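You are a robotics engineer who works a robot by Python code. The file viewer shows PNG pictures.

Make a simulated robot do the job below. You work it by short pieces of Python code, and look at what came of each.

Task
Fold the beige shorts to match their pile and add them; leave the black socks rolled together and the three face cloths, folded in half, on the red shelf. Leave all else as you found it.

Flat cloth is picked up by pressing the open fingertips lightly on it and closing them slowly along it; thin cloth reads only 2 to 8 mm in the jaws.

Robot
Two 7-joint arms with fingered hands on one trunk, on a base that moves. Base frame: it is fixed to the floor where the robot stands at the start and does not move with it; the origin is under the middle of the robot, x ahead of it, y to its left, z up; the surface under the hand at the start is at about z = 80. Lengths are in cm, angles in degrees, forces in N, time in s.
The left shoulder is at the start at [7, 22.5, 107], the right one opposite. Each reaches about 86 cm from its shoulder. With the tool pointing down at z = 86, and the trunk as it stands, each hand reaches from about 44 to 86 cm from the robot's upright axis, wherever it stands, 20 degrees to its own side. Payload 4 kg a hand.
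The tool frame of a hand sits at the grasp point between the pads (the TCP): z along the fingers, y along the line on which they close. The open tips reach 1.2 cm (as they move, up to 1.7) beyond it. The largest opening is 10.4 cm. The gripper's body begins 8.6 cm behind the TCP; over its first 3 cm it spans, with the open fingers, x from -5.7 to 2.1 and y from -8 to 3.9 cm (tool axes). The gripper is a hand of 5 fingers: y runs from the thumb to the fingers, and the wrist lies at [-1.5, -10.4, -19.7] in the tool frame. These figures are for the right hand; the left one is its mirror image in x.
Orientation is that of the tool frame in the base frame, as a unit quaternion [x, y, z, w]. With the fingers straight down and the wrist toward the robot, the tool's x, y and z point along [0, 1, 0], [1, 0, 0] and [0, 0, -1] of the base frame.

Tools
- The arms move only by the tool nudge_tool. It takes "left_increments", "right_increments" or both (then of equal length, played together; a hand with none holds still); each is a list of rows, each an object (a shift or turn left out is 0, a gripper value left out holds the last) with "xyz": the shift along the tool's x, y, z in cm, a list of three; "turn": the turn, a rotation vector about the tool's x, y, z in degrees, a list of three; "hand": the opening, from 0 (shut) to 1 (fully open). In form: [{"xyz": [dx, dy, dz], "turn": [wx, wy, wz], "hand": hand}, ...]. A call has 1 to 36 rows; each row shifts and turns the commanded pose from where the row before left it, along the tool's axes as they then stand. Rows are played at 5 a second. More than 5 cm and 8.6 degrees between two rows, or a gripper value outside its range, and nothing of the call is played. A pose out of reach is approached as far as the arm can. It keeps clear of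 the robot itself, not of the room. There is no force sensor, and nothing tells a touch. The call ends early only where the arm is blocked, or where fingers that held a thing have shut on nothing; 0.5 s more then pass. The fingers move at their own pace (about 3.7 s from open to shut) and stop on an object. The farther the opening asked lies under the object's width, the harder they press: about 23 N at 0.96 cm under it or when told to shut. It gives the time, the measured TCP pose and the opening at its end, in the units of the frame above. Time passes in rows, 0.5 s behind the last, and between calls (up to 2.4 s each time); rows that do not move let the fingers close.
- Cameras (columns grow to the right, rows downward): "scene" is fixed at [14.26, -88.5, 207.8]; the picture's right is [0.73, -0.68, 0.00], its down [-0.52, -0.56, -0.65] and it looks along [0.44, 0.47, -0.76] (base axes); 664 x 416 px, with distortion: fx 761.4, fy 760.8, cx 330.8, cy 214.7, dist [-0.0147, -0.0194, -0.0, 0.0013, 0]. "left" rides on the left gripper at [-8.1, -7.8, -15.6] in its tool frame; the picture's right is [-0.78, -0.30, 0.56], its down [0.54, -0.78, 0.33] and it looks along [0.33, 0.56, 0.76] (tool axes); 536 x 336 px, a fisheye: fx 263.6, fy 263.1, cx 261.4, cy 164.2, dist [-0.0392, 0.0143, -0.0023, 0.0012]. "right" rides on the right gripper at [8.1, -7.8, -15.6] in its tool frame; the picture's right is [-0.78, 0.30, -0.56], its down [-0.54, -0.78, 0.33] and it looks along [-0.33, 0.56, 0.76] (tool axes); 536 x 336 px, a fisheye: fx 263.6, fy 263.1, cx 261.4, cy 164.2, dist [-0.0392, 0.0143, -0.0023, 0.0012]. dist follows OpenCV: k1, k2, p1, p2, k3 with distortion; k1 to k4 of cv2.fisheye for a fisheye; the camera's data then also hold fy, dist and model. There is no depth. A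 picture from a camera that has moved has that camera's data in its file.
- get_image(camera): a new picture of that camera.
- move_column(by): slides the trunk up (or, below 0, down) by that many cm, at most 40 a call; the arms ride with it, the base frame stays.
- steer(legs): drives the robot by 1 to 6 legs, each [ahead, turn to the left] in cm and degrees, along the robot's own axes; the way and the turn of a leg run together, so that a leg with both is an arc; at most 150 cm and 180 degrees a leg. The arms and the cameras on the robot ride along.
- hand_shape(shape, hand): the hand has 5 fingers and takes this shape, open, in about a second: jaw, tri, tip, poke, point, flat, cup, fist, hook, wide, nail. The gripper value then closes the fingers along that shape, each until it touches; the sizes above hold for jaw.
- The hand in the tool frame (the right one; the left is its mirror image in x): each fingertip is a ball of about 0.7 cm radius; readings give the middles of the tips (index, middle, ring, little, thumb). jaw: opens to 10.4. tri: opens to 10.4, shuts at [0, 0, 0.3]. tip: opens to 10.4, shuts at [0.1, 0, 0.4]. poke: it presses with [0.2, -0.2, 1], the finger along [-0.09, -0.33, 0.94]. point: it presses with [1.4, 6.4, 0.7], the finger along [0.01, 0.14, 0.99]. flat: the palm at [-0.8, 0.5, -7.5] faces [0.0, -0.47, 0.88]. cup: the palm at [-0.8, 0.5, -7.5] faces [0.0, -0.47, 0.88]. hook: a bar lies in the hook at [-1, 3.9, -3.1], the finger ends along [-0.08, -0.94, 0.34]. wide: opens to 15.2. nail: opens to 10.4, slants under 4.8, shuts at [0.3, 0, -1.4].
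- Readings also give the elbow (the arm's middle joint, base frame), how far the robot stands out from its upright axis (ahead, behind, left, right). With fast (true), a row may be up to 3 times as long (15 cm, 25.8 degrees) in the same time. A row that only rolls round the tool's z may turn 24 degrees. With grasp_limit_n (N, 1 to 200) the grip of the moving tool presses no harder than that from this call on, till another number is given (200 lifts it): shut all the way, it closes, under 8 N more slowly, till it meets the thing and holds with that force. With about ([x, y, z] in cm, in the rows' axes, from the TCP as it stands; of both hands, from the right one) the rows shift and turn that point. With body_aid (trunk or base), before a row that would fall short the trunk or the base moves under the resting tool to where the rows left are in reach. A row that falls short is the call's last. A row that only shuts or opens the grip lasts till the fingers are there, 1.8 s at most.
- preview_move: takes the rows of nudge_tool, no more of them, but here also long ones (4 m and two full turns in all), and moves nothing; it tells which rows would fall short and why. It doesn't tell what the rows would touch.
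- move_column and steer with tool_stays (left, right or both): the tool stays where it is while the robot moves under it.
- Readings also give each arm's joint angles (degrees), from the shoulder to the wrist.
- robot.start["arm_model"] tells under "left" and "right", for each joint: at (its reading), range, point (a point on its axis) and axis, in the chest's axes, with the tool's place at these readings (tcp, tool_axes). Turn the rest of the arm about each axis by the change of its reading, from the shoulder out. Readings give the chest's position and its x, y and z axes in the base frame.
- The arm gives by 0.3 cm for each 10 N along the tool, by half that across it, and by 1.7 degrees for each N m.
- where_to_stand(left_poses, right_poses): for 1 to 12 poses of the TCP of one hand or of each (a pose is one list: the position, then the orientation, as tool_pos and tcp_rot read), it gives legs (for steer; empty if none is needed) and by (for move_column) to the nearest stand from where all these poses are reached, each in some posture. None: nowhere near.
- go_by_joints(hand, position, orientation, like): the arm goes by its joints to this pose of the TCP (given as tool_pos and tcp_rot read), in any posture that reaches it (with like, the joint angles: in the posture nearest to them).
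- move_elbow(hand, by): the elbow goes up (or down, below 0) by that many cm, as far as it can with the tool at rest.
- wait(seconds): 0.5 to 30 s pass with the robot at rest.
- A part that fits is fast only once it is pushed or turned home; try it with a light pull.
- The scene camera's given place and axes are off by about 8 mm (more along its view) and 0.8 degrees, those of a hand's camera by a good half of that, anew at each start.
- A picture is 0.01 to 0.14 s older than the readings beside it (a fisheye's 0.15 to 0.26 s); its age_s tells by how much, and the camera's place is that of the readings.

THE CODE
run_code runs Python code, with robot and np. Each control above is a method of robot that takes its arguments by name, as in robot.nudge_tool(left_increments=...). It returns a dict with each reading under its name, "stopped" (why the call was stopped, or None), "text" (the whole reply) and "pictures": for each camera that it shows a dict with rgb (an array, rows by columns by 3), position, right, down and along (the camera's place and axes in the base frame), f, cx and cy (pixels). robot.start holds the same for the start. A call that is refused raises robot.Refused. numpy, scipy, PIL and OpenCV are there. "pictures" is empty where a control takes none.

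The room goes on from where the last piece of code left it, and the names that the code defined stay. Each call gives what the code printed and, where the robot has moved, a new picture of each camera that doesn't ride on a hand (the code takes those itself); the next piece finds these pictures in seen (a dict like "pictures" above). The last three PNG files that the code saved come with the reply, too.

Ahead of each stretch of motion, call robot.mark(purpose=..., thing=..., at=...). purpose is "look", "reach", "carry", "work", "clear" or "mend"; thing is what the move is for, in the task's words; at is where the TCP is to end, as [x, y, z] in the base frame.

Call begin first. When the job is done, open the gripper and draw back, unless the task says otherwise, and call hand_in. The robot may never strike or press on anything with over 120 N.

Request:
begin()

```text
The code runs in /workdir/runs/start0.
time_s: 0.0
left_tool_pos: [57.67, -1.93, 130.69]
left_tcp_rot: [0.707, 0.707, -0.001, 0.001]
left_gripper_width: 10.37
left_shape: jaw
left_fingertips: [[-0.58, 5.78, 0.36], [1.11, 5.95, 0.37], [2.83, 5.99, -0.07], [4.33, 5.72, -1.99], [-0.04, -5.87, 0.17]]
left_joint angles: [137.8, -9.4, -92.6, 24.2, 98.5, -97.8, 34.0]
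left_elbow: [28.7, 15.1, 130.8]
right_tool_pos: [38.07, -47.81, 136.67]
right_tcp_rot: [0.707, 0.707, -0.004, 0.0]
right_gripper_width: 10.37
right_shape: jaw
right_fingertips: [[0.55, 5.77, 0.32], [-1.05, 5.9, 0.45], [-2.8, 5.85, -0.13], [-4.33, 5.69, -1.98], [0.0, -5.91, 0.25]]
right_joint angles: [-1.6, 137.1, 36.8, 49.1, 124.4, -104.0, -7.0]
right_elbow: [9.3, -44.1, 132.0]
trunk travel left (down, up): [-56.5, 37.5]
robot x, y, heading: [0.21, -0.25, 0.1]
stands out: [65.0, 27.0, 31.0, 54.0]
chest position: [0.02, -0.02, 107.03]
chest axes: [[1.0, 0.0, -0.0002], [0.0, 1.0, 0.0002], [0.0002, -0.0002, 1.0]]
at 0 s; pictures: scene
```

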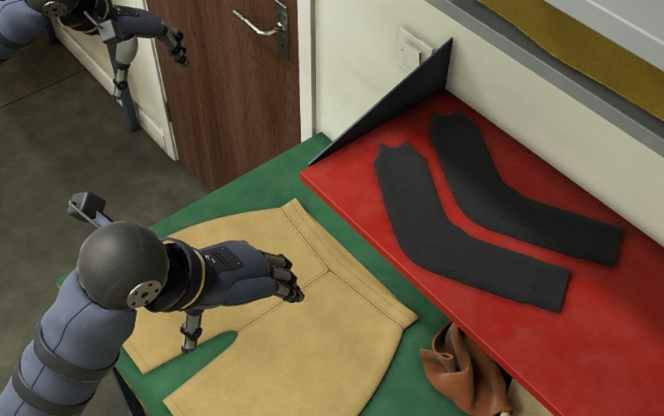

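```python
from PIL import Image
import json
print(robot.start.keys())
print(robot.start['arm_model'])
def save(p,name,s=2):
    im=Image.fromarray(p['rgb']); im=im.resize((im.width*s,im.height*s),Image.LANCZOS); im.save(name)
P0={}
for c in ['scene','left','right']:
    r=robot.get_image(camera=c)
    p=r['pictures'][c]; P0[c]=p
    print(c,{k:v for k,v in p.items() if k!='rgb'})
    save(p,c+'.png')
```

```text
dict_keys(['stopped', 'text', 'time_s', 'left_tool_pos', 'left_tcp_rot', 'left_gripper_width', 'left_shape', 'left_fingertips', 'left_joint angles', 'left_elbow', 'right_tool_pos', 'right_tcp_rot', 'right_gripper_width', 'right_shape', 'right_fingertips', 'right_joint angles', 'right_elbow', 'trunk travel left (down, up)', 'robot x, y, heading', 'stands out', 'chest position', 'chest axes', 'pictures', 'arm_model'])
{'left': {'at': [137.76, -9.42, -92.65, 24.16, 98.53, -97.79, 33.99], 'range': [[-66.0, 170.0], [-23.0, 147.0], [-147.0, 147.0], [2.0, 144.0], [-164.0, 164.0], [-115.0, 115.0], [-172.0, 172.0]], 'point': [[6.98, 15.52, 0.0], [6.98, 22.52, 0.0], [13.55, 20.9, 7.24], [28.71, 15.15, 23.81], [35.09, 11.34, 30.68], [47.19, -0.31, 43.41], [50.5, -0.33, 39.02]], 'axis': [[0.0, -1.0, 0.0002], [-0.7404, 0.0001, 0.6721], [-0.6631, 0.1636, -0.7305], [0.7447, 0.0454, -0.6658], [-0.574, 0.5526, -0.6043], [-0.4472, -0.8297, -0.3341], [-0.6018, 0.0028, 0.7986]], 'slides': [False, False, False, False, False, False, False], 'tcp': [57.63, -1.88, 23.69], 'tool_axes': [[0.0008, 1.0, -0.0029], [1.0, -0.0008, 0.0], [0.0, -0.0029, -1.0]]}, 'right': {'at': [-1.59, 137.13, 36.78, 49.1, 124.37, -104.03, -7.0], 'range': [[-66.0, 170.0], [-23.0, 147.0], [-147.0, 147.0], [2.0, 144.0], [-164.0, 164.0], [-115.0, 115.0], [-172.0, 172.0]], 'point': [[6.98, -15.48, 0.01], [6.98, -22.48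, 0.01], [7.18, -29.21, 7.27], [9.27, -44.05, 24.96], [14.46, -46.78, 33.21], [27.68, -49.17, 49.46], [30.96, -49.19, 45.05]], 'axis': [[0.0, -1.0, 0.0002], [-0.9996, 0.0, 0.0276], [0.0202, -0.6802, 0.7328], [-0.5835, 0.5871, 0.5611], [0.6269, -0.1136, 0.7708], [-0.0968, -0.993, -0.0676], [0.598, -0.0037, -0.8015]], 'slides': [False, False, False, False, False, False, False], 'tcp': [38.02, -47.77, 29.68], 'tool_axes': [[-0.0009, 1.0, -0.0052], [1.0, 0.0008, -0.0047], [-0.0047, -0.0052, -1.0]]}}
scene {'position': array([ 14.26, -88.5 , 207.8 ]), 'right': array([ 0.7287, -0.6849,  0.    ]), 'down': array([-0.5219, -0.5553, -0.6475]), 'along': array([ 0.4435,  0.4719, -0.762 ]), 'f': 761.4, 'cx': 330.8, 'cy': 214.7, 'fy': 760.8, 'dist': array([-0.0147, -0.0194, -0.    ,  0.0013,  0.    ]), 'model': 'radial', 'age_s': 0.084}
left {'position': array([ 49.92,  -9.97, 146.19]), 'right': array([-0.2958, -0.777 , -0.5556]), 'down': array([-0.7762,  0.5346, -0.3343]), 'along': array([ 0.5568,  0.3325, -0.7612]), 'f': 263.6, 'cx': 261.4, 'cy': 164.2, 'fy': 263.1, 'dist': array([-0.0392,  0.0143, -0.0023,  0.0012]), 'model': 'fisheye', 'age_s': 0.158}
right {'position': array([ 30.37, -39.57, 152.22]), 'right': array([ 0.2989, -0.7733,  0.5591]), 'down': array([-0.7773, -0.5372, -0.3273]), 'along': array([ 0.5535, -0.3368, -0.7617]), 'f': 263.6, 'cx': 261.4, 'cy': 164.2, 'fy': 263.1, 'dist': array([-0.0392,  0.0143, -0.0023,  0.0012]), 'model': 'fisheye', 'age_s': 0.24}
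at 0 s; pictures: scene.png, left.png, right.png
```

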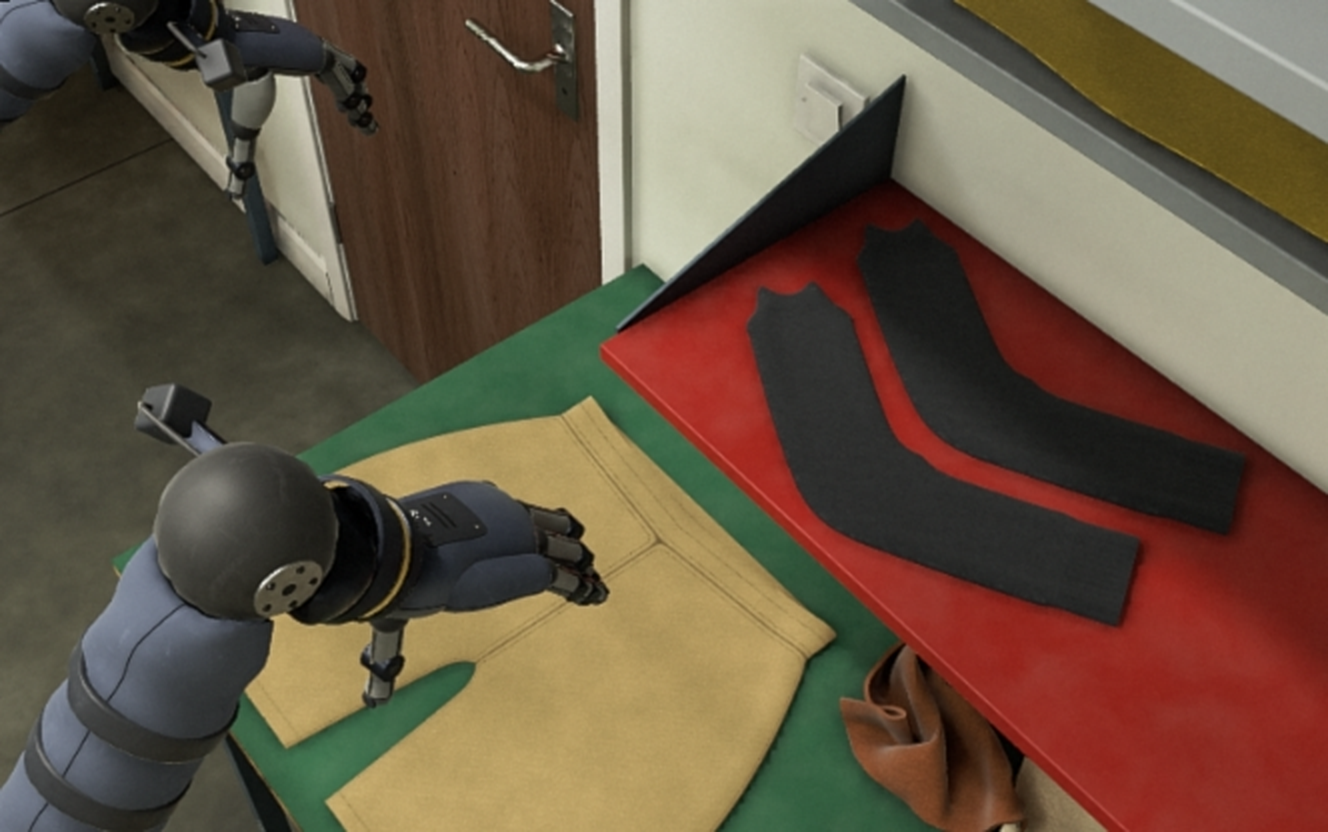

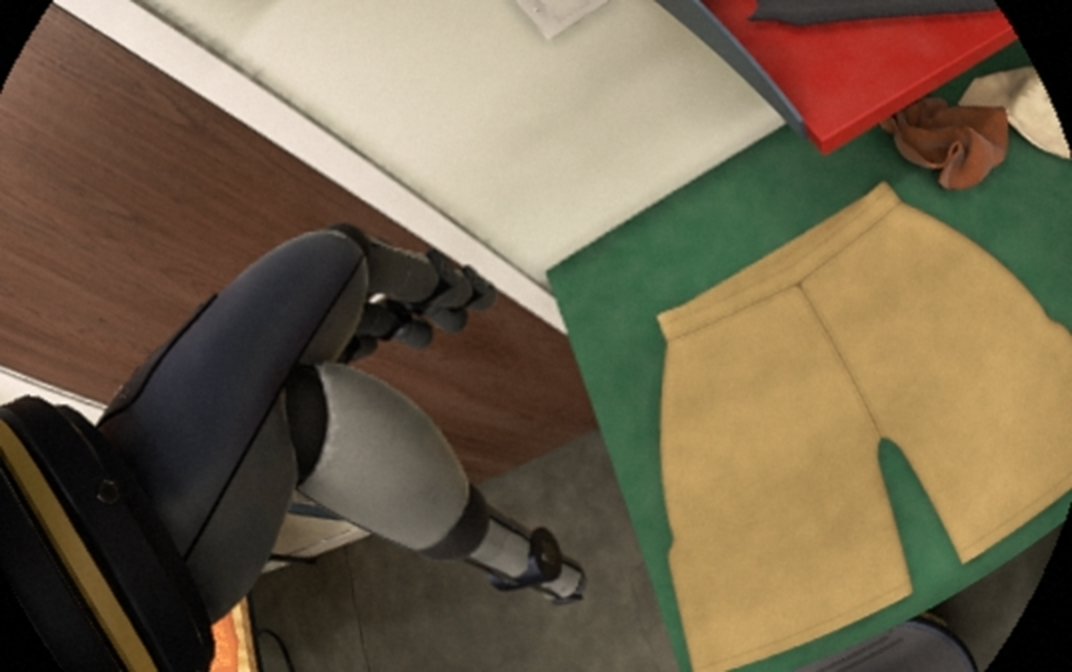

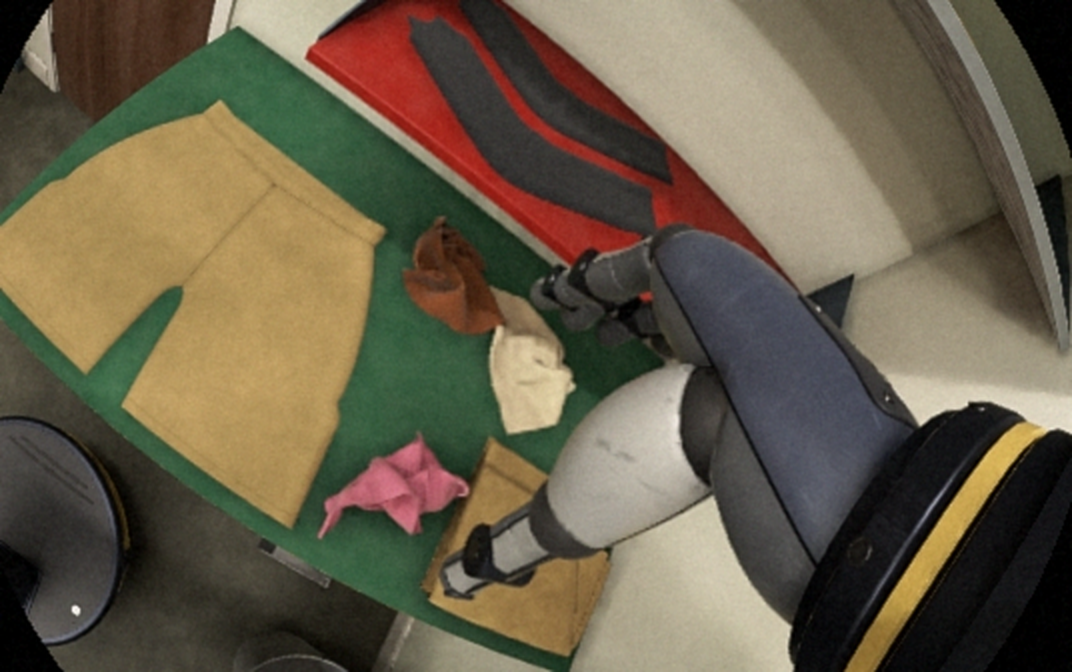

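```python
import cv2
from scipy.spatial.transform import Rotation as Rot
def proj(p,X):
    X=np.asarray(X,float); d=X-p['position']
    R=np.array([p['right'],p['down'],p['along']])
    c=d@R.T
    D=np.array(p['dist'])
    if p['model']=='fisheye':
        r=np.hypot(c[...,0],c[...,1]); th=np.arctan2(r,c[...,2])
        td=th*(1+D[0]*th**2+D[1]*th**4+D[2]*th**6+D[3]*th**8)
        x=td*c[...,0]/(r+1e-9); y=td*c[...,1]/(r+1e-9)
    else:
        x=c[...,0]/c[...,2]; y=c[...,1]/c[...,2]; r2=x*x+y*y
        k=1+D[0]*r2+D[1]*r2**2+D[4]*r2**3
        x,y=x*k+2*D[2]*x*y+D[3]*(r2+2*x*x), y*k+D[2]*(r2+2*y*y)+2*D[3]*x*y
    return np.stack([x*p['f']+p['cx'],y*p['fy']+p['cy']],-1)
def ray(p,u,v):
    K=np.array([[p['f'],0,p['cx']],[0,p['fy'],p['cy']],[0,0,1]])
    D=np.array(p['dist'])
    if p['model']=='fisheye':
        x=(u-p['cx'])/p['f']; y=(v-p['cy'])/p['fy']; td=np.hypot(x,y); th=td
        for i in range(30): th=td/(1+D[0]*th**2+D[1]*th**4+D[2]*th**6+D[3]*th**8)
        c=np.array([np.sin(th)*x/(td+1e-9),np.sin(th)*y/(td+1e-9),np.cos(th)])
    else:
        q=cv2.undistortPoints(np.array([[[u,v]]],float),K,D)[0,0]; c=np.array([q[0],q[1],1]); c/=np.linalg.norm(c)
    return c@np.array([p['right'],p['down'],p['along']])
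def onz(p,u,v,z):
    d=ray(p,u,v); return p['position']+d*(z-p['position'][2])/d[2]
def tri(*obs):
    A=np.zeros((3,3)); b=np.zeros(3); L=[]
    for p,u,v in obs:
        d=ray(p,u,v); M=np.eye(3)-np.outer(d,d); A+=M; b+=M@p['position']; L.append((M,p['position']))
    X=np.linalg.solve(A,b)
    return X.round(1),[round(float(np.linalg.norm(M@(X-o))),2) for M,o in L]
def top(p,z,name=None,xr=(15,115),yr=(-110,30),s=8,grid=10):
    # picture up = +x, picture left = +y
    xs=np.arange(xr[1],xr[0],-1/s); ys=np.arange(yr[1],yr[0],-1/s)
    X,Y=np.meshgrid(xs,ys,indexing='ij')
    W=np.stack([X,Y,np.full_like(X,z)],-1)
    uv=proj(p,W).astype(np.float32)
    im=cv2.remap(p['rgb'],uv[...,0],uv[...,1],cv2.INTER_CUBIC)
    im=np.ascontiguousarray(im)
    if grid:
        ov=im.copy()
        for x in range(int(np.ceil(xr[0]/grid))*grid,int(xr[1])+1,grid):
            r=int(round((xr[1]-x)*s)); cv2.line(ov,(0,r),(im.shape[1],r),(255,255,255),1)
        for y in range(int(np.ceil(yr[0]/grid))*grid,int(yr[1])+1,grid):
            c=int(round((yr[1]-y)*s)); cv2.line(ov,(c,0),(c,im.shape[0]),(255,255,255),1)
        im=cv2.addWeighted(ov,0.3,im,0.7,0)
        for x in range(int(np.ceil(xr[0]/grid))*grid,int(xr[1])+1,grid):
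            r=int(round((xr[1]-x)*s)); cv2.putText(im,str(x),(2,r-2),0,0.45,(0,255,255),1)
        for y in range(int(np.ceil(yr[0]/grid))*grid,int(yr[1])+1,grid):
            c=int(round((yr[1]-y)*s)); cv2.putText(im,str(y),(c+2,12),0,0.45,(0,255,255),1)
    if name: Image.fromarray(im).save(name)
    return im
S,L,R=P0['scene'],P0['left'],P0['right']
print('waist L',tri((S,590/2,397/2),(L,658/2,315/2),(R,220/2,101/2)))
print('waist R',tri((S,836/2,634/2),(L,884/2,182/2),(R,386/2,231/2)))
print('crotch',tri((S,474/2,662/2),(L,884/2,437/2),(R,180/2,287/2)))
print('shelf corner',tri((S,601/2,346/2),(L,822/2,143/2),(R,307/2,51/2)))
print('table corner',tri((S,642/2,264/2),(L,547/2,272/2),(R,238/2,27/2)))
print('sock',tri((S,1141/2,539/2),(R,652/2,190/2)), tri((S,1229/2,535/2),(R,672/2,183/2)),tri((S,760/2,287/2),(R,409/2,17/2)))
top(R,80,'a.png');top(S,80,'b.png');top(L,80,'c.png')
```

```text
waist L (array([85.5, -1.9, 81.2]), [0.7, 0.5, 0.95])
waist R (array([ 82.9, -41.1,  80.7]), [0.41, 0.45, 0.59])
crotch (array([ 54.7, -19.6,  80.9]), [0.55, 0.4, 0.66])
shelf corner (array([ 69.8, -22.5, 116.6]), [0.38, 0.35, 0.58])
table corner (array([105.4,  11.1,  79.2]), [0.78, 0.39, 1.05])
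sock (array([ 84.7, -64.5, 118.3]), [0.07, 0.07]) (array([ 90.7, -68.3, 117.4]), [0.36, 0.36]) (array([ 83.5, -27.1, 117.4]), [0.39, 0.39])
at 0 s; pictures: a.png, b.png, c.png
```

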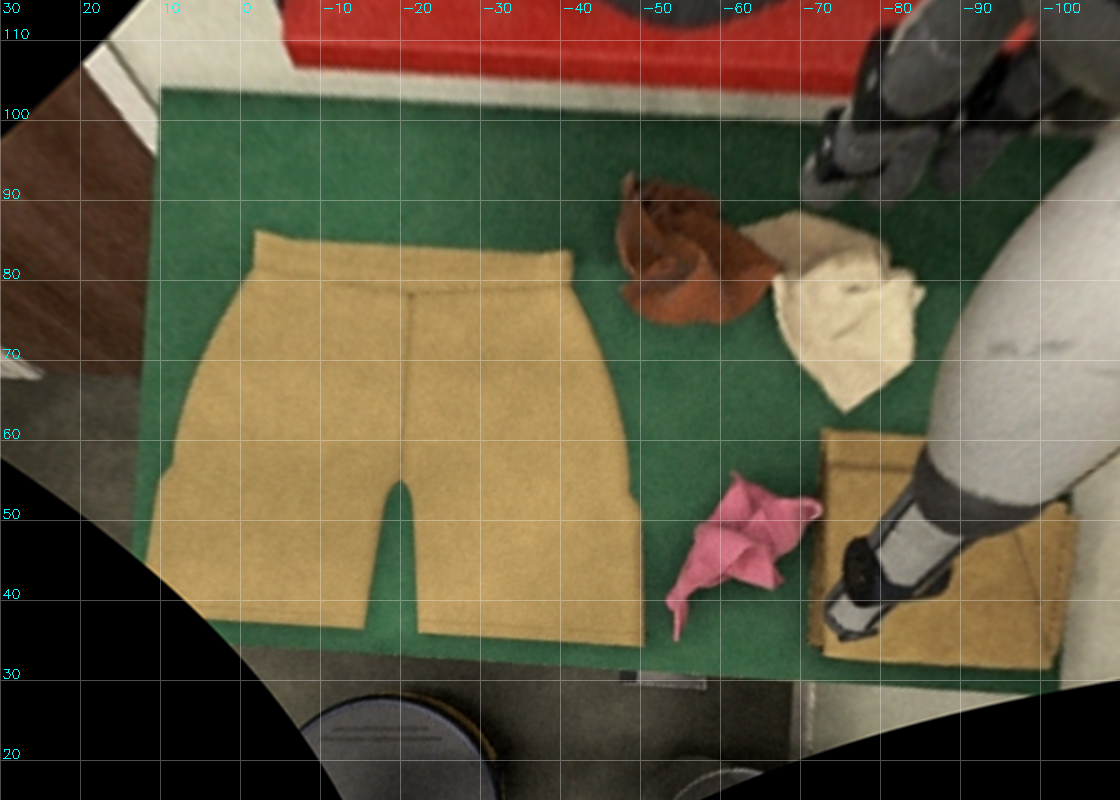

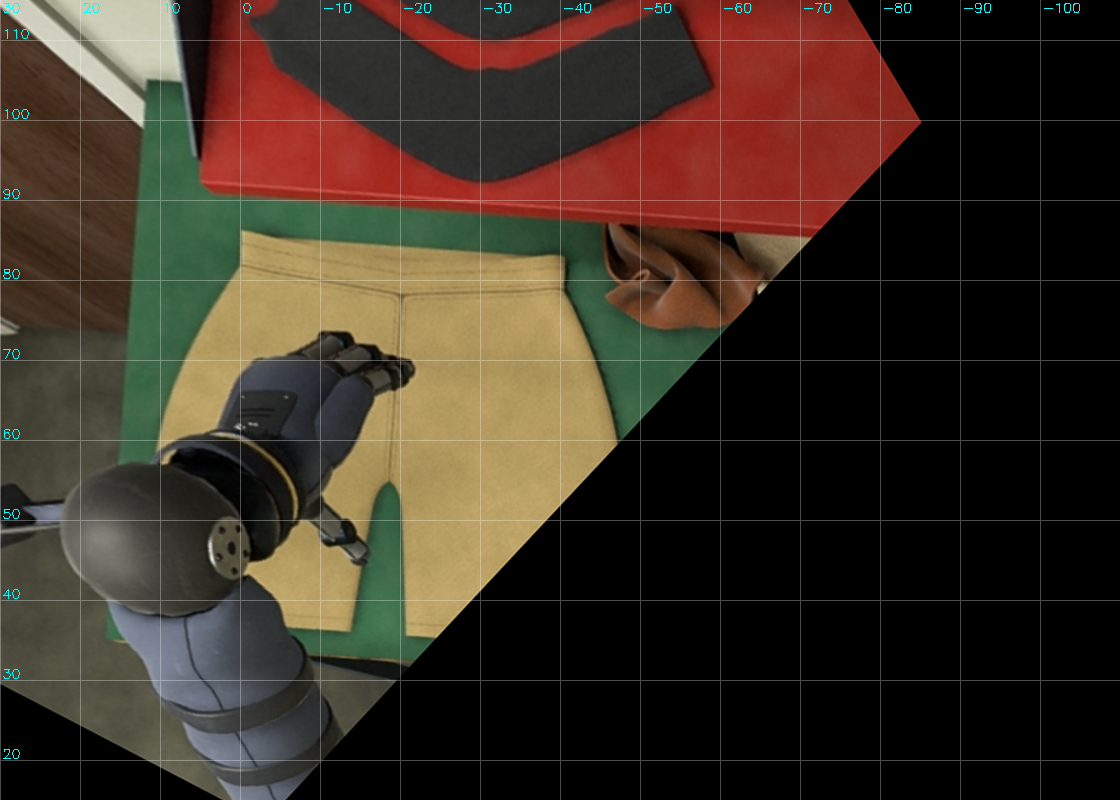

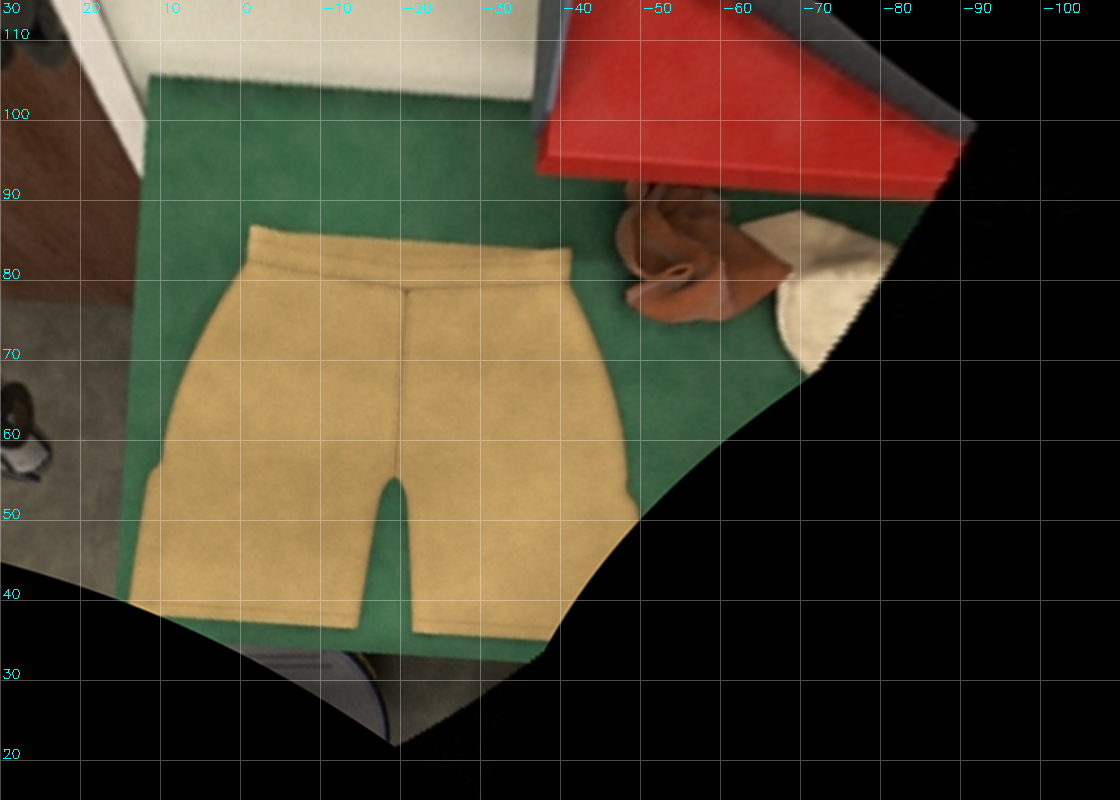

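```python
def crop(p,box,name,s=5):
    im=Image.fromarray(p['rgb']).crop(box); im=im.resize((im.width*s,im.height*s),Image.BICUBIC); im.save(name)
crop(R,(150,190,330,336),'a.png',6)
top(S,117,'b.png',xr=(55,115),yr=(-110,-10),s=10);top(R,117,'c.png',xr=(45,115),yr=(-120,-10),s=10)
```

```text
at 0 s; pictures: a.png, b.png, c.png
```

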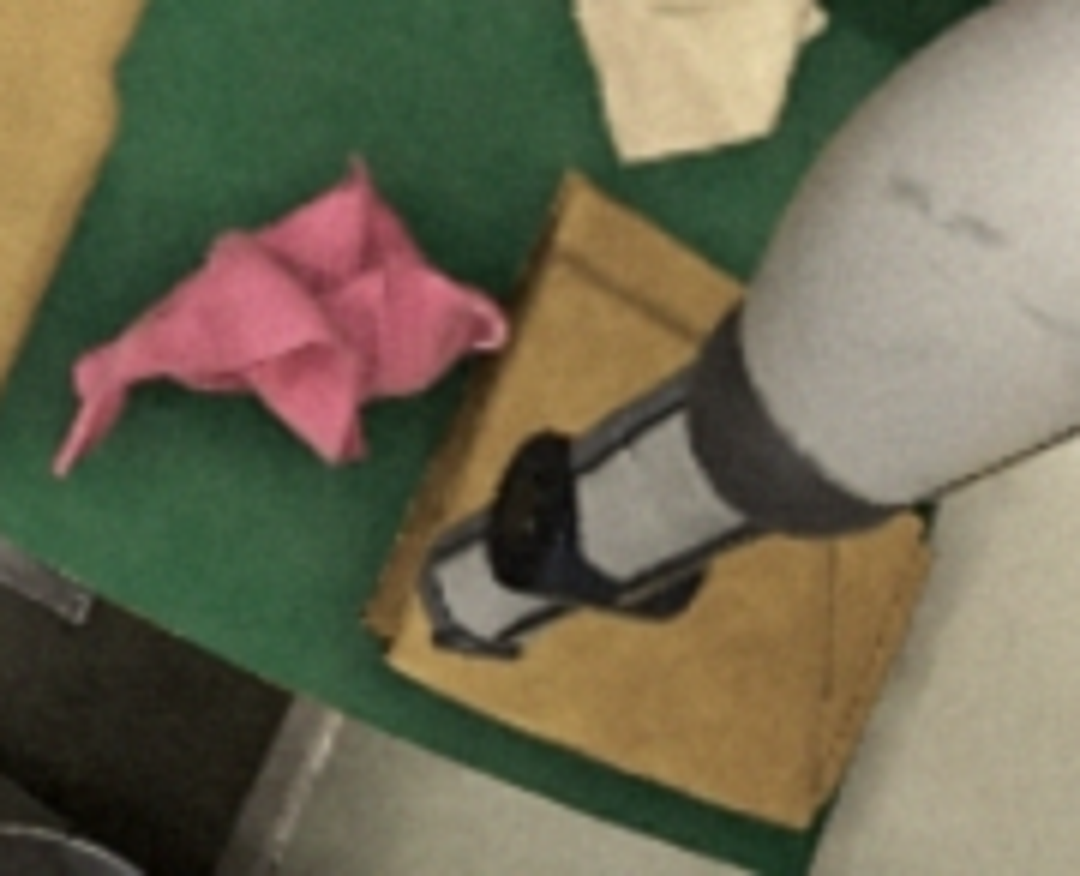

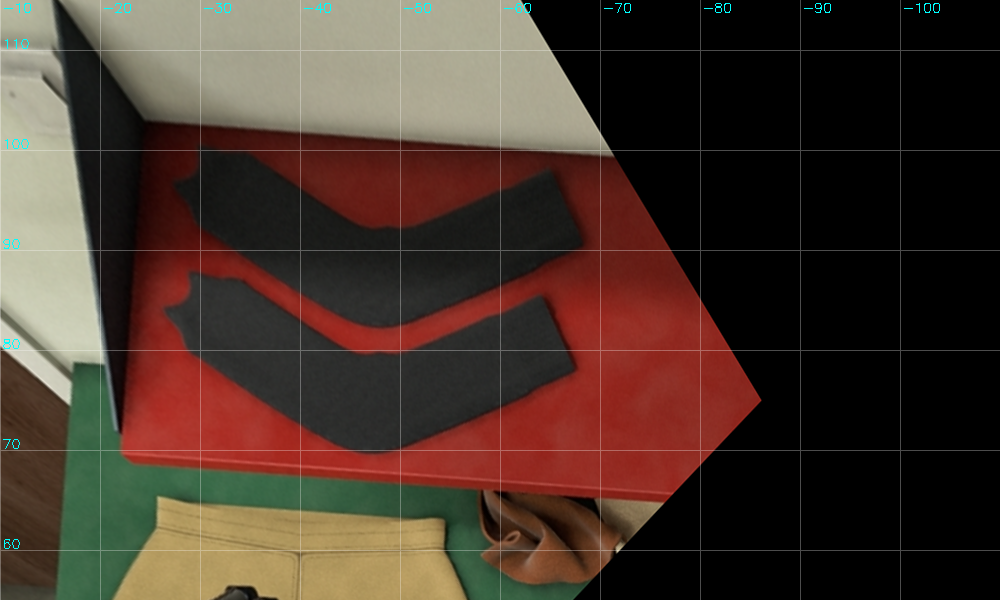

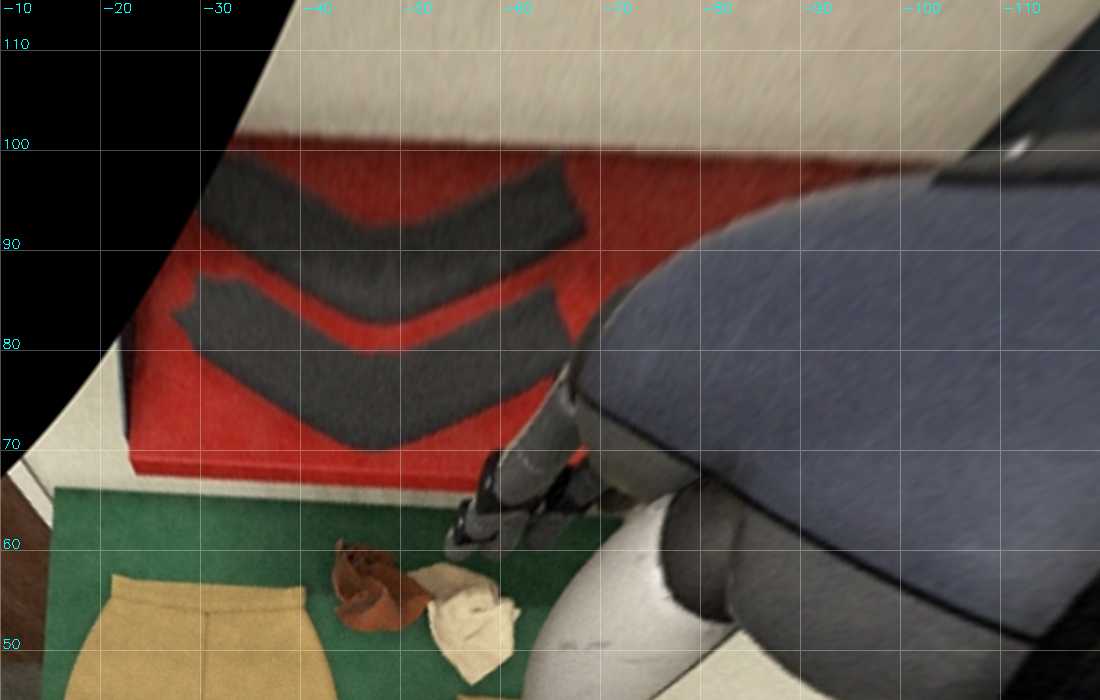

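```python
crop(R,(400,0,536,200),'a.png',5)
crop(S,(400,0,664,170),'b.png',4)
crop(R,(0,190,260,336),'c.png',4)
def plane(p,a,b):
    n=np.cross(ray(p,*a),ray(p,*b)); n/=np.linalg.norm(n); return n,n@p['position']
n1,d1=plane(S,(425,0),(664,157)); n2,d2=plane(R,(470,10),(533,150))
for y in (-50,-70,-100):
    print(np.linalg.solve(np.array([n1,n2,[0,1,0]]),[d1,d2,y]))
for uv in [(531,174),(500,105),(447,0),(462,0)]:
    d=ray(R,*uv); print(uv,d.round(3),(R['position']+d*(-104-R['position'][1])/d[1]).round(1))
```

```text
[ 72.06302617 -50.         158.11583748]
[ 69.2279226  -70.         159.26451007]
[  64.97526725 -100.          160.98751896]
(531, 174) [ 0.509 -0.855  0.097] [  68.7 -104.   159.5]
(500, 105) [ 0.709 -0.701  0.069] [  95.5 -104.   158.5]
(447, 0) [ 0.923 -0.375  0.089] [ 189.1 -104.   167.5]
(462, 0) [ 0.907 -0.397  0.137] [ 177.7 -104.   174.5]
at 0 s; pictures: a.png, b.png, c.png
```

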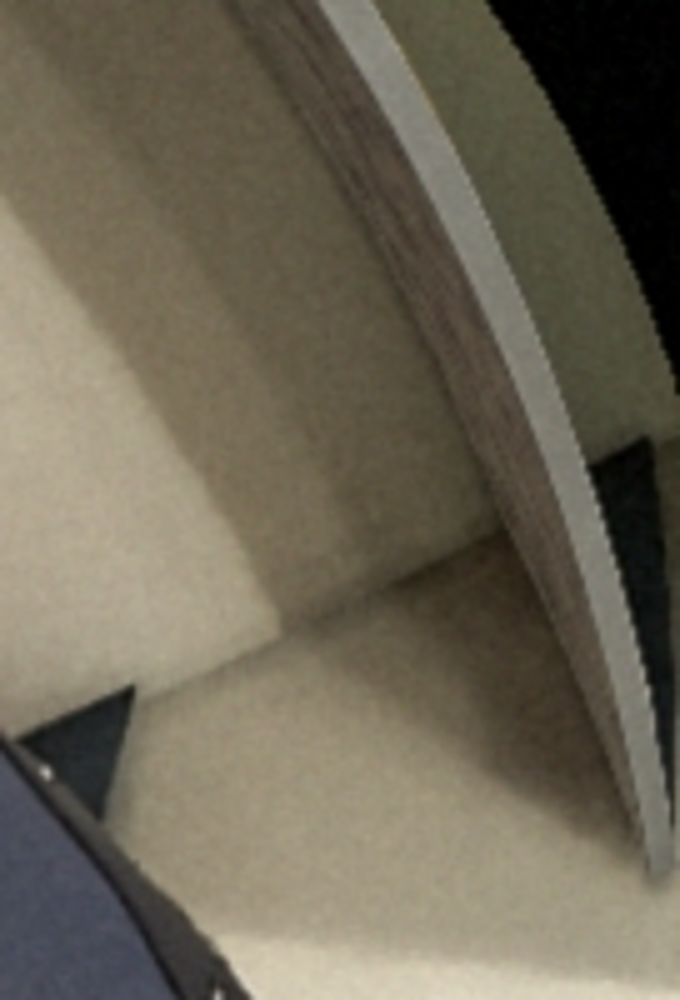

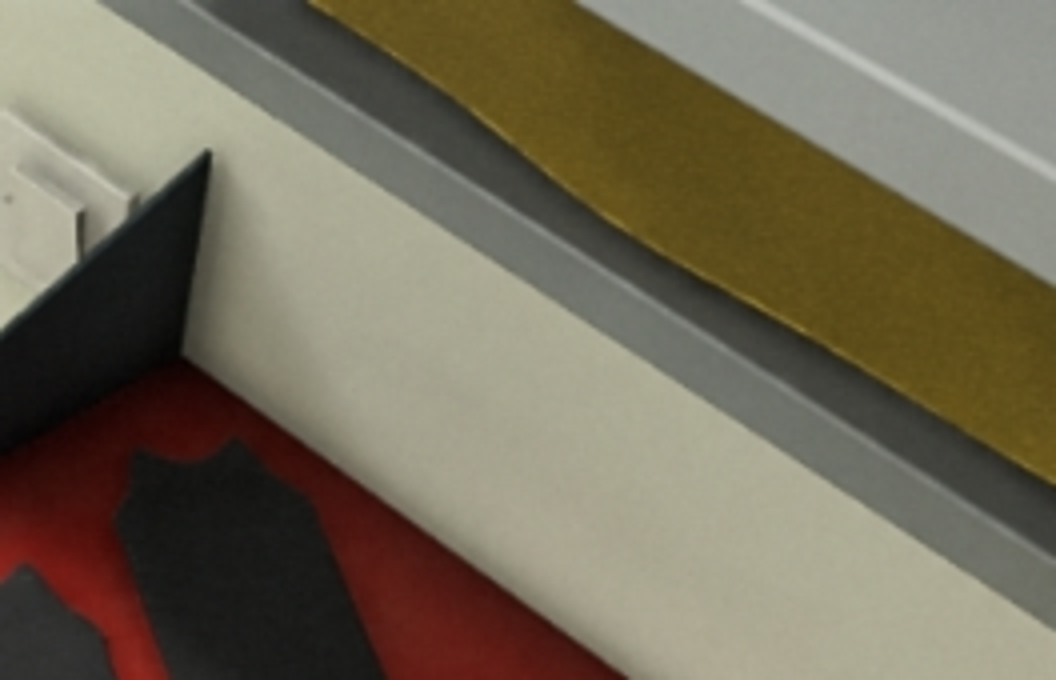

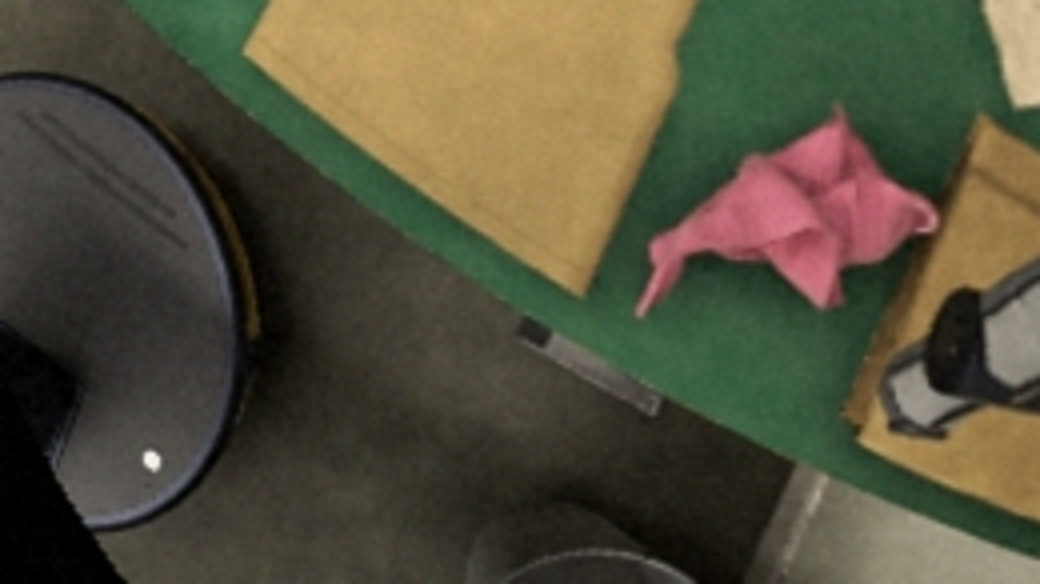

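```python
from scipy.optimize import least_squares
AM=robot.start['arm_model']
ST=dict(robot.start)
def upd(r):
    for k,v in r.items():
        if k not in('pictures','text'): ST[k]=v
    return r
def rodr(a,t):
    K=np.array([[0,-a[2],a[1]],[a[2],0,-a[0]],[-a[1],a[0],0]]); return np.eye(3)+np.sin(t)*K+(1-np.cos(t))*K@K
_A={h:dict(at=np.array(AM[h]['at']),pt=np.array(AM[h]['point']),ax=np.array([np.array(a)/np.linalg.norm(a) for a in AM[h]['axis']]),tcp=np.array(AM[h]['tcp']),R=Rot.from_matrix(np.array(AM[h]['tool_axes']).T).as_matrix(),rg=np.array(AM[h]['range'])) for h in AM}
def fk(h,q):
    m=_A[h]; Rm=np.eye(3); t=np.zeros(3); pts=[]; axs=[]
    for i in range(7):
        pts.append(Rm@m['pt'][i]+t); axs.append(Rm@m['ax'][i])
        Ri=rodr(m['ax'][i],np.radians(q[i]-m['at'][i])); ti=m['pt'][i]-Ri@m['pt'][i]
        t=Rm@ti+t; Rm=Rm@Ri
    return Rm@m['tcp']+t,Rm@m['R'],np.array(pts),np.array(axs)
def chest(st=None):
    if st is None: return np.array(ST['chest position']),np.array(ST['chest axes']).T
    return np.array([st[0],st[1],st[3]]),Rot.from_euler('z',st[2],degrees=True).as_matrix()
def ik(h,pos,Rm,q0,st=None,it=60):
    c,C=chest(st); p=C.T@(np.array(pos)-c); Rt=C.T@Rm; q=np.array(q0,float); rg=_A[h]['rg']
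    for k in range(it):
        x,Rr,pts,axs=fk(h,q)
        e=np.r_[p-x,20*Rot.from_matrix(Rt@Rr.T).as_rotvec()]
        if np.linalg.norm(e)<0.03: break
        J=np.vstack([np.cross(axs,x-pts).T,20*axs.T])
        e2=e*min(1,10/np.linalg.norm(e))
        dq=np.degrees(J.T@np.linalg.solve(J@J.T+2*np.eye(6),e2))
        lim=((q<=rg[:,0]+1)&(dq<0))|((q>=rg[:,1]-1)&(dq>0))
        if lim.any():
            J[:,lim]=0; dq=np.degrees(J.T@np.linalg.solve(J@J.T+2*np.eye(6),e2))
        q=np.clip(q+dq,rg[:,0]+1,rg[:,1]-1)
    return q,float(np.linalg.norm(e)),(pts@C.T+c)
def ori(yaw=0,pitch=0,roll=0):
    # yaw: heading of tool y (thumb->fingers) from +x, ccw; pitch>0: fingers lean forward (toward tool y); roll>0: fingers lean to tool +x
    R0=np.array([[0,1,0],[1,0,0],[0,0,-1.]]).T
    return Rot.from_euler('z',yaw,degrees=True).as_matrix()@R0@Rot.from_euler('x',-pitch,degrees=True).as_matrix()@Rot.from_euler('y',roll,degrees=True).as_matrix()
print(ori(0,30,0)[:,2],ori(0,0,30)[:,2])
rng=np.random.default_rng(0)
def reach(h,pos,Rm,st=None,n=8):
    out=[]
    rg=_A[h]['rg']
    seeds=[ST[h+'_joint angles'],[30,30,0,80,0,0,0],[20,50,-40,90,60,-40,0],[20,50,40,90,-60,40,0]]+[rng.uniform(rg[:,0],rg[:,1]) for _ in range(n)]
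    for s in seeds:
        q,e,pts=ik(h,pos,Rm,s,st)
        if e<0.1: out.append((q.round(),pts[3].round()))
    return out
for h in AM:
    print(h,fk(h,[0,0,0,0,0,0,0])[:2], fk(h,[0,0,0,90,0,0,0])[:2])
for o in reach('left',[39,10,81],ori(0)): print(o)
print()
for o in reach('right',[82,-5,81],ori(20,30)): print(o)
```

```text
[ 0.5        0.        -0.8660254] [ 0.         0.5       -0.8660254]
left (array([  3.44866881,  20.98831675, -86.03948294]), array([[-1.05635144e-04,  7.98660574e-01, -6.01781752e-01],
       [ 9.99999921e-01, -1.46966402e-04, -3.70585193e-04],
       [-3.84413482e-04, -6.01781743e-01, -7.98660495e-01]])) (array([ 62.01876018,  21.00475879, -38.54716459]), array([[ 5.59231125e-05,  6.01781764e-01,  7.98660570e-01],
       [ 9.99999959e-01,  1.91761008e-04, -2.14510887e-04],
       [-2.82240696e-04,  7.98660549e-01, -6.01781728e-01]]))
right (array([  3.44698882, -20.99418455, -86.02913121]), array([[-4.75454756e-07,  7.98720281e-01, -6.01702512e-01],
       [ 9.99999996e-01, -5.41761177e-05, -7.27053947e-05],
       [-9.06691794e-05, -6.01702510e-01, -7.98720277e-01]])) (array([ 62.01696543, -20.98694679, -38.52149032]), array([[-6.70057351e-05,  6.01702511e-01,  7.98720279e-01],
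       [ 9.99999977e-01,  2.03169446e-04, -6.91629270e-05],
       [-2.03891063e-04,  7.98720256e-01, -6.01702511e-01]]))
(array([ 106.,   33., -122.,  141.,   45.,  -80.,  118.]), array([ 35.,  39., 114.]))
(array([   6.,   -8.,  -25.,  141.,  -21., -114.,   10.]), array([12., 17., 75.]))
(array([  39.,   32.,  -56.,  141.,   21., -114.,   69.]), array([26., 38., 85.]))
(array([   6.,   -8.,  -25.,  141.,  -21., -114.,   10.]), array([12., 17., 75.]))
(array([  39.,   32.,  -56.,  141., -159.,  114., -111.]), array([26., 38., 85.]))
(array([  64.,   40.,  -80.,  141., -146.,  104.,  -90.]), array([31., 42., 95.]))

(array([ 56.,   2., -29.,  47.,  25., -32.,  -0.]), array([ 35., -23.,  90.]))
(array([ 59.,   6., -41.,  47.,  29., -29.,   9.]), array([ 36., -25.,  91.]))
(array([ 59.,   6., -42.,  47.,  29., -29.,  10.]), array([ 36., -25.,  91.]))
(array([  85.,   12., -113.,   47., -155.,   13.,  -96.]), array([ 39., -28., 103.]))
at 0 s; pictures: none, as the robot has not moved
```

```python
def cropg(p,box,name,s=5,g=0.6):
    a=(255*(p['rgb']/255.)**g).astype(np.uint8)
    im=Image.fromarray(a).crop(box); im=im.resize((im.width*s,im.height*s),Image.BICUBIC); im.save(name)
cropg(S,(30,250,220,416),'a.png',5)
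cropg(L,(300,230,536,336),'b.png',4)
cropg(R,(0,190,260,336),'c.png',4)
for uv in [(130,271),(164,292),(140,336),(145,327),(173,336),(117,333),(140,316)]:
    print(uv,[onz(R,*uv,z).round(0) for z in (0,30,70)])
for uv in [(0,208),(30,213),(60,260),(55,300),(25,322),(19,285),(0,271),(14,304)]:
    print(uv,[onz(R,*uv,z).round(0) for z in (20,30,40)])
```

```text
(130, 271) [array([ 31., -56.,   0.]), array([ 31., -53.,  30.]), array([ 30., -49.,  70.])]
(164, 292) [array([ 28., -79.,   0.]), array([ 29., -71.,  30.]), array([ 29., -61.,  70.])]
(140, 336) [array([ -3., -76.,   0.]), array([  4., -69.,  30.]), array([ 12., -59.,  70.])]
(145, 327) [array([  4., -76.,   0.]), array([  9., -69.,  30.]), array([ 16., -60.,  70.])]
(173, 336) [array([  5., -94.,   0.]), array([ 10., -83.,  30.]), array([ 17., -69.,  70.])]
(117, 333) [array([ -7., -63.,   0.]), array([  0., -58.,  30.]), array([ 10., -52.,  70.])]
(140, 316) [array([  9., -71.,   0.]), array([ 13., -65.,  30.]), array([ 19., -57.,  70.])]
(0, 208) [array([19., 19., 20.]), array([20., 15., 30.]), array([20., 11., 40.])]
(30, 213) [array([27.,  3., 20.]), array([27.,  0., 30.]), array([27., -3., 40.])]
(60, 260) [array([ 17., -21.,  20.]), array([ 18., -23.,  30.]), array([ 19., -24.,  40.])]
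(55, 300) [array([ -2., -27.,  20.]), array([  0., -28.,  30.]), array([  3., -29.,  40.])]
(25, 322) [array([-22., -17.,  20.]), array([-18., -18.,  30.]), array([-14., -20.,  40.])]
(19, 285) [array([-7., -7., 20.]), array([ -4., -10.,  30.]), array([ -1., -12.,  40.])]
(0, 271) [array([-7.,  4., 20.]), array([-4.,  1., 30.]), array([-1., -2., 40.])]
(14, 304) [array([-17.,  -9.,  20.]), array([-13., -11.,  30.]), array([-10., -13.,  40.])]
at 0 s; pictures: a.png, b.png, c.png
```

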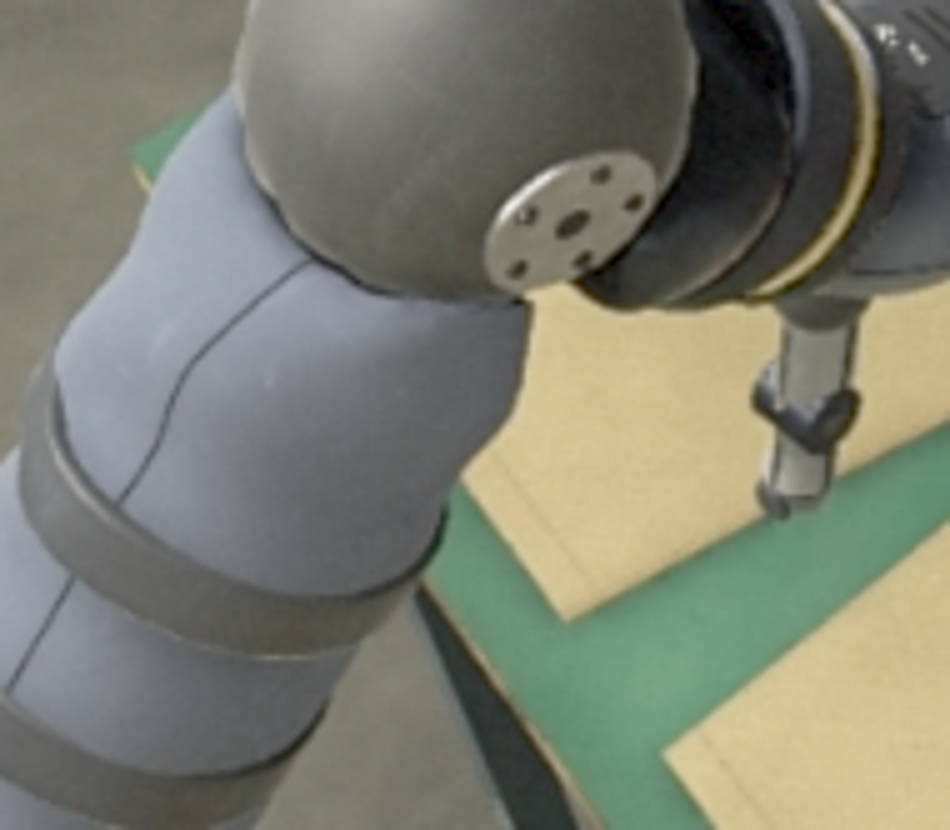

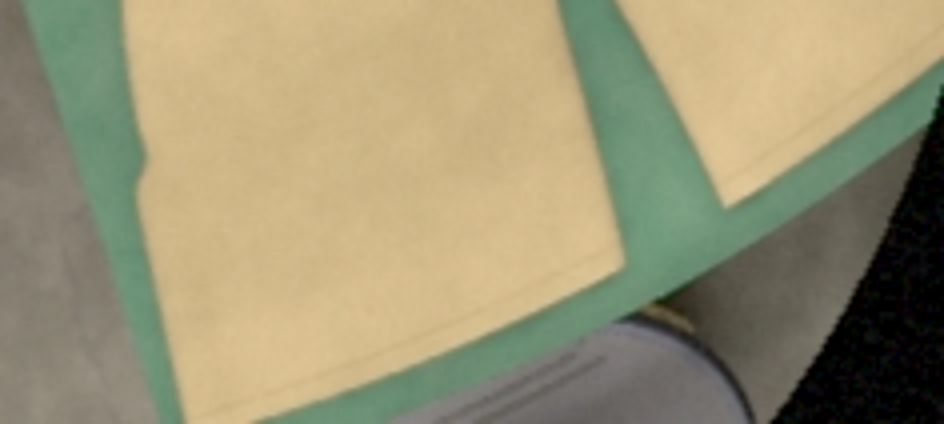

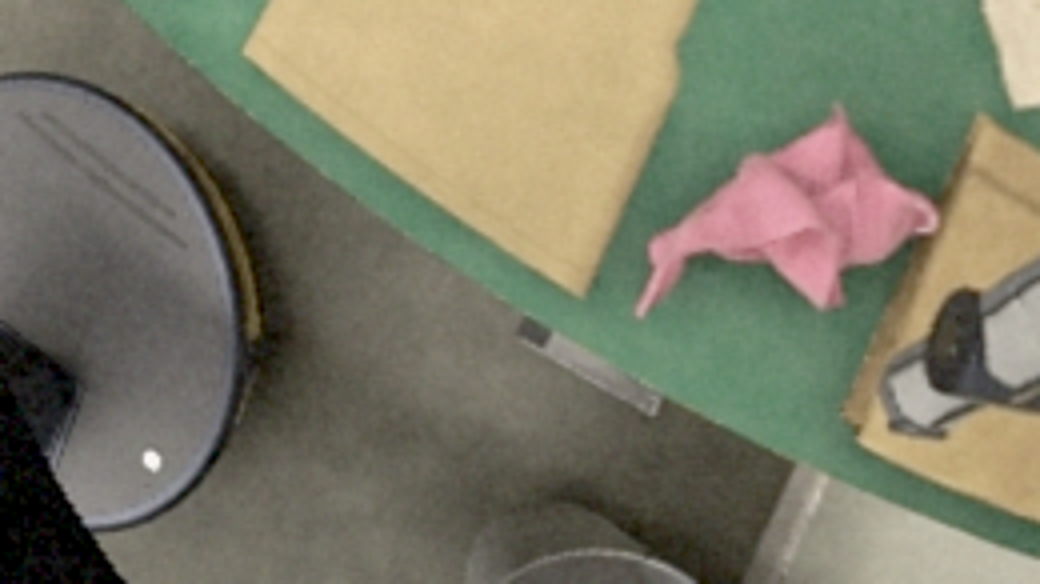

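```python
TA=np.radians(-3.05)   # furniture yaw
EX=np.array([np.cos(TA),np.sin(TA),0]); EY=np.array([-np.sin(TA),np.cos(TA),0])
def uvw(P):
    P=np.asarray(P,float); return np.stack([P@EX,P@EY,P[...,2]],-1)
print(uvw([[33,-15,80],[103,-25,80],[69.6,-22.5,117],[30,-102.5,80],[105,11,80],[36,16,80],[97,-105,80]]).round(1))
BOX={'table':([33.8,-101,77],[104,17,80]),'red':([70.5,-101,114.8],[104,-18.5,117]),'upper':([70.5,-101,158],[104,-18.5,161]),
     'back':([104,-200,0],[200,200,300]),'side':([-200,-200,0],[200,-100.5,300])}
def spheres(h,pts,pos,Rm):
    sx=1 if h=='right' else -1
    sh,el,wr=pts[1],pts[3],pts[5]
    T=lambda v:pos+Rm@(np.array(v)*[sx,1,1])
    out=[]
    for t in np.linspace(0.2,1,5): out.append((*(sh+(el-sh)*t),5.5))
    for t in np.linspace(0.2,1,5): out.append((*(el+(wr-el)*t),5.0))
    out+= [(*T([-1.5,-6.5,-14.5]),4.5),(*T([-1.5,-2,-10]),4.3),(*T([-1.5,2,-6]),3.2),(*T([0,-4,-6]),2.0),(*T([8.6,-8.6,-16.7]),2.8)]
    return np.array(out)
def envclear(sp):
    U=uvw(sp[:,:3]); res={}
    for k,(a,b) in BOX.items():
        d=np.linalg.norm(np.maximum(0,np.maximum(np.array(a)-U,U-np.array(b))),axis=1)-sp[:,3]; res[k]=round(float(d.min()),1)
    # shelf brackets (triangular plates above the shelf)
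    hz=117+np.clip((U[:,0]-72)/32,0,1)*15
    for k,yy in (('brL',-19.3),('brR',-100)):
        d=np.sqrt((U[:,1]-yy)**2+np.maximum(0,U[:,2]-hz)**2+np.maximum(0,115-U[:,2])**2+np.maximum(0,72-U[:,0])**2)-sp[:,3]; res[k]=round(float(d.min()),1)
    return res
def armclear(a,b):
    return float((np.linalg.norm(a[:,None,:3]-b[None,:,:3],axis=2)-a[:,None,3]-b[None,:,3]).min())
def sols(h,pos,Rm,st,n=9):
    # sweep over the elbow's swivel
    c,C=chest(st); sg=1 if h=='left' else -1
    sh=c+C@np.array([7,22.5*sg,0]); wr=np.array(pos)+Rm@np.array([1.5*sg,-10.4,-19.7])
    d=np.linalg.norm(wr-sh)
    if d>63.3 or d<21.5: return []
    u=(wr-sh)/d; a=(33.07**2-31.06**2+d*d)/(2*d); r=np.sqrt(33.07**2-a*a)
    dn=np.array([0,0,-1.]); dn-=u*(dn@u); dn/=np.linalg.norm(dn); side=np.cross(dn,u)*-sg
    if side@(C[:,1]*sg)<0 and abs(u@C[:,1])<0.95: side=-side
    hd=Rm@np.array([0,0.6017,0.7987]); out=[]
    for ph in np.radians(np.linspace(10,130,n)):
        el=sh+u*a+r*(np.cos(ph)*dn+np.sin(ph)*side)
        if np.degrees(np.arccos(((wr-el)/31.06)@hd))>110: continue
        pts=np.array([sh,sh,sh,el,el,wr,wr]); out.append(spheres(h,pts,np.array(pos,float),Rm))
    return out
def pairscore(st,pl,Rl,pr,Rr):
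    A=[s for s in sols('left',pl,Rl,st) if min(envclear(s).values())>1]
    B=[s for s in sols('right',pr,Rr,st) if min(envclear(s).values())>1]
    if not A or not B: return -99
    return max(armclear(a,b) for a in A for b in B)
import itertools,time
t0=time.time()
n0,n1=[41,12,80.8],[37,-48.5,81.5]; f0,f1=[82.5,-2.5,80.8],[80.5,-40,81.5]
res=[]
for bx,by,hd,cz in itertools.product([8,14],[0,-10,-20,-30],[20,0,-20],[107,117]):
    st=(bx,by,hd,cz)
    s0=max(pairscore(st,n0,ori(y1),f0,ori(y2)) for y1 in(-30,0,30) for y2 in (0,25))
    s1=max(pairscore(st,n1,ori(y1,0,r),f1,ori(0,p)) for y1,r in((0,0),(-45,0),(-80,0),(0,-30)) for p in (0,20))
    res.append((min(s0,s1),round(s0,1),round(s1,1),st,'Lnear'))
    s0=max(pairscore(st,f0,ori(y2),n0,ori(y1,0,r)) for y1,r in((0,0),(45,0),(80,0),(0,30)) for y2 in (0,-25))
    s1=max(pairscore(st,f1,ori(y2,p),n1,ori(y1)) for y1 in(-30,0,30) for p in (0,20) for y2 in (-25,))
    res.append((min(s0,s1),round(s0,1),round(s1,1),st,'Rnear'))
res.sort(key=lambda r:-r[0])
for r in res[:15]: print(r)
print(time.time()-t0)
```

```text
[[  33.8  -13.2   80. ]
 [ 104.2  -19.5   80. ]
 [  70.7  -18.8  117. ]
 [  35.4 -100.8   80. ]
 [ 104.3   16.6   80. ]
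 [  35.1   17.9   80. ]
 [ 102.4  -99.7   80. ]]
(10.896415599100944, 27.5, 10.9, (14, -10, 20, 117), 'Lnear')
(10.89585779242418, 27.5, 10.9, (14, -20, 20, 117), 'Lnear')
(10.873037960858287, 10.9, 25.8, (14, -30, -20, 117), 'Rnear')
(10.828362398406789, 10.8, 21.6, (8, -10, -20, 117), 'Rnear')
(10.80139082452352, 26.7, 10.8, (14, -30, 20, 117), 'Lnear')
(10.572859776514825, 10.6, 26.4, (14, -20, -20, 117), 'Rnear')
(10.436970662557968, 10.4, 20.7, (14, -20, 0, 117), 'Rnear')
(10.321082748353493, 10.3, 26.4, (14, -10, -20, 117), 'Rnear')
(10.060877110661274, 10.1, 26.4, (8, -20, -20, 117), 'Rnear')
(10.03968480962713, 27.4, 10.0, (8, -20, 20, 117), 'Lnear')
(9.804496689598164, 27.5, 9.8, (8, -10, 20, 117), 'Lnear')
(8.93580909337749, 8.9, 25.8, (8, -30, -20, 117), 'Rnear')
(7.61856990473396, 22.8, 7.6, (14, 0, 0, 117), 'Lnear')
(5.711669778976017, 27.5, 5.7, (14, -30, 20, 107), 'Lnear')
(4.686480845718198, 4.7, 22.6, (8, -10, -20, 107), 'Rnear')
3.6535422801971436
at 0 s; pictures: none, as the robot has not moved
```

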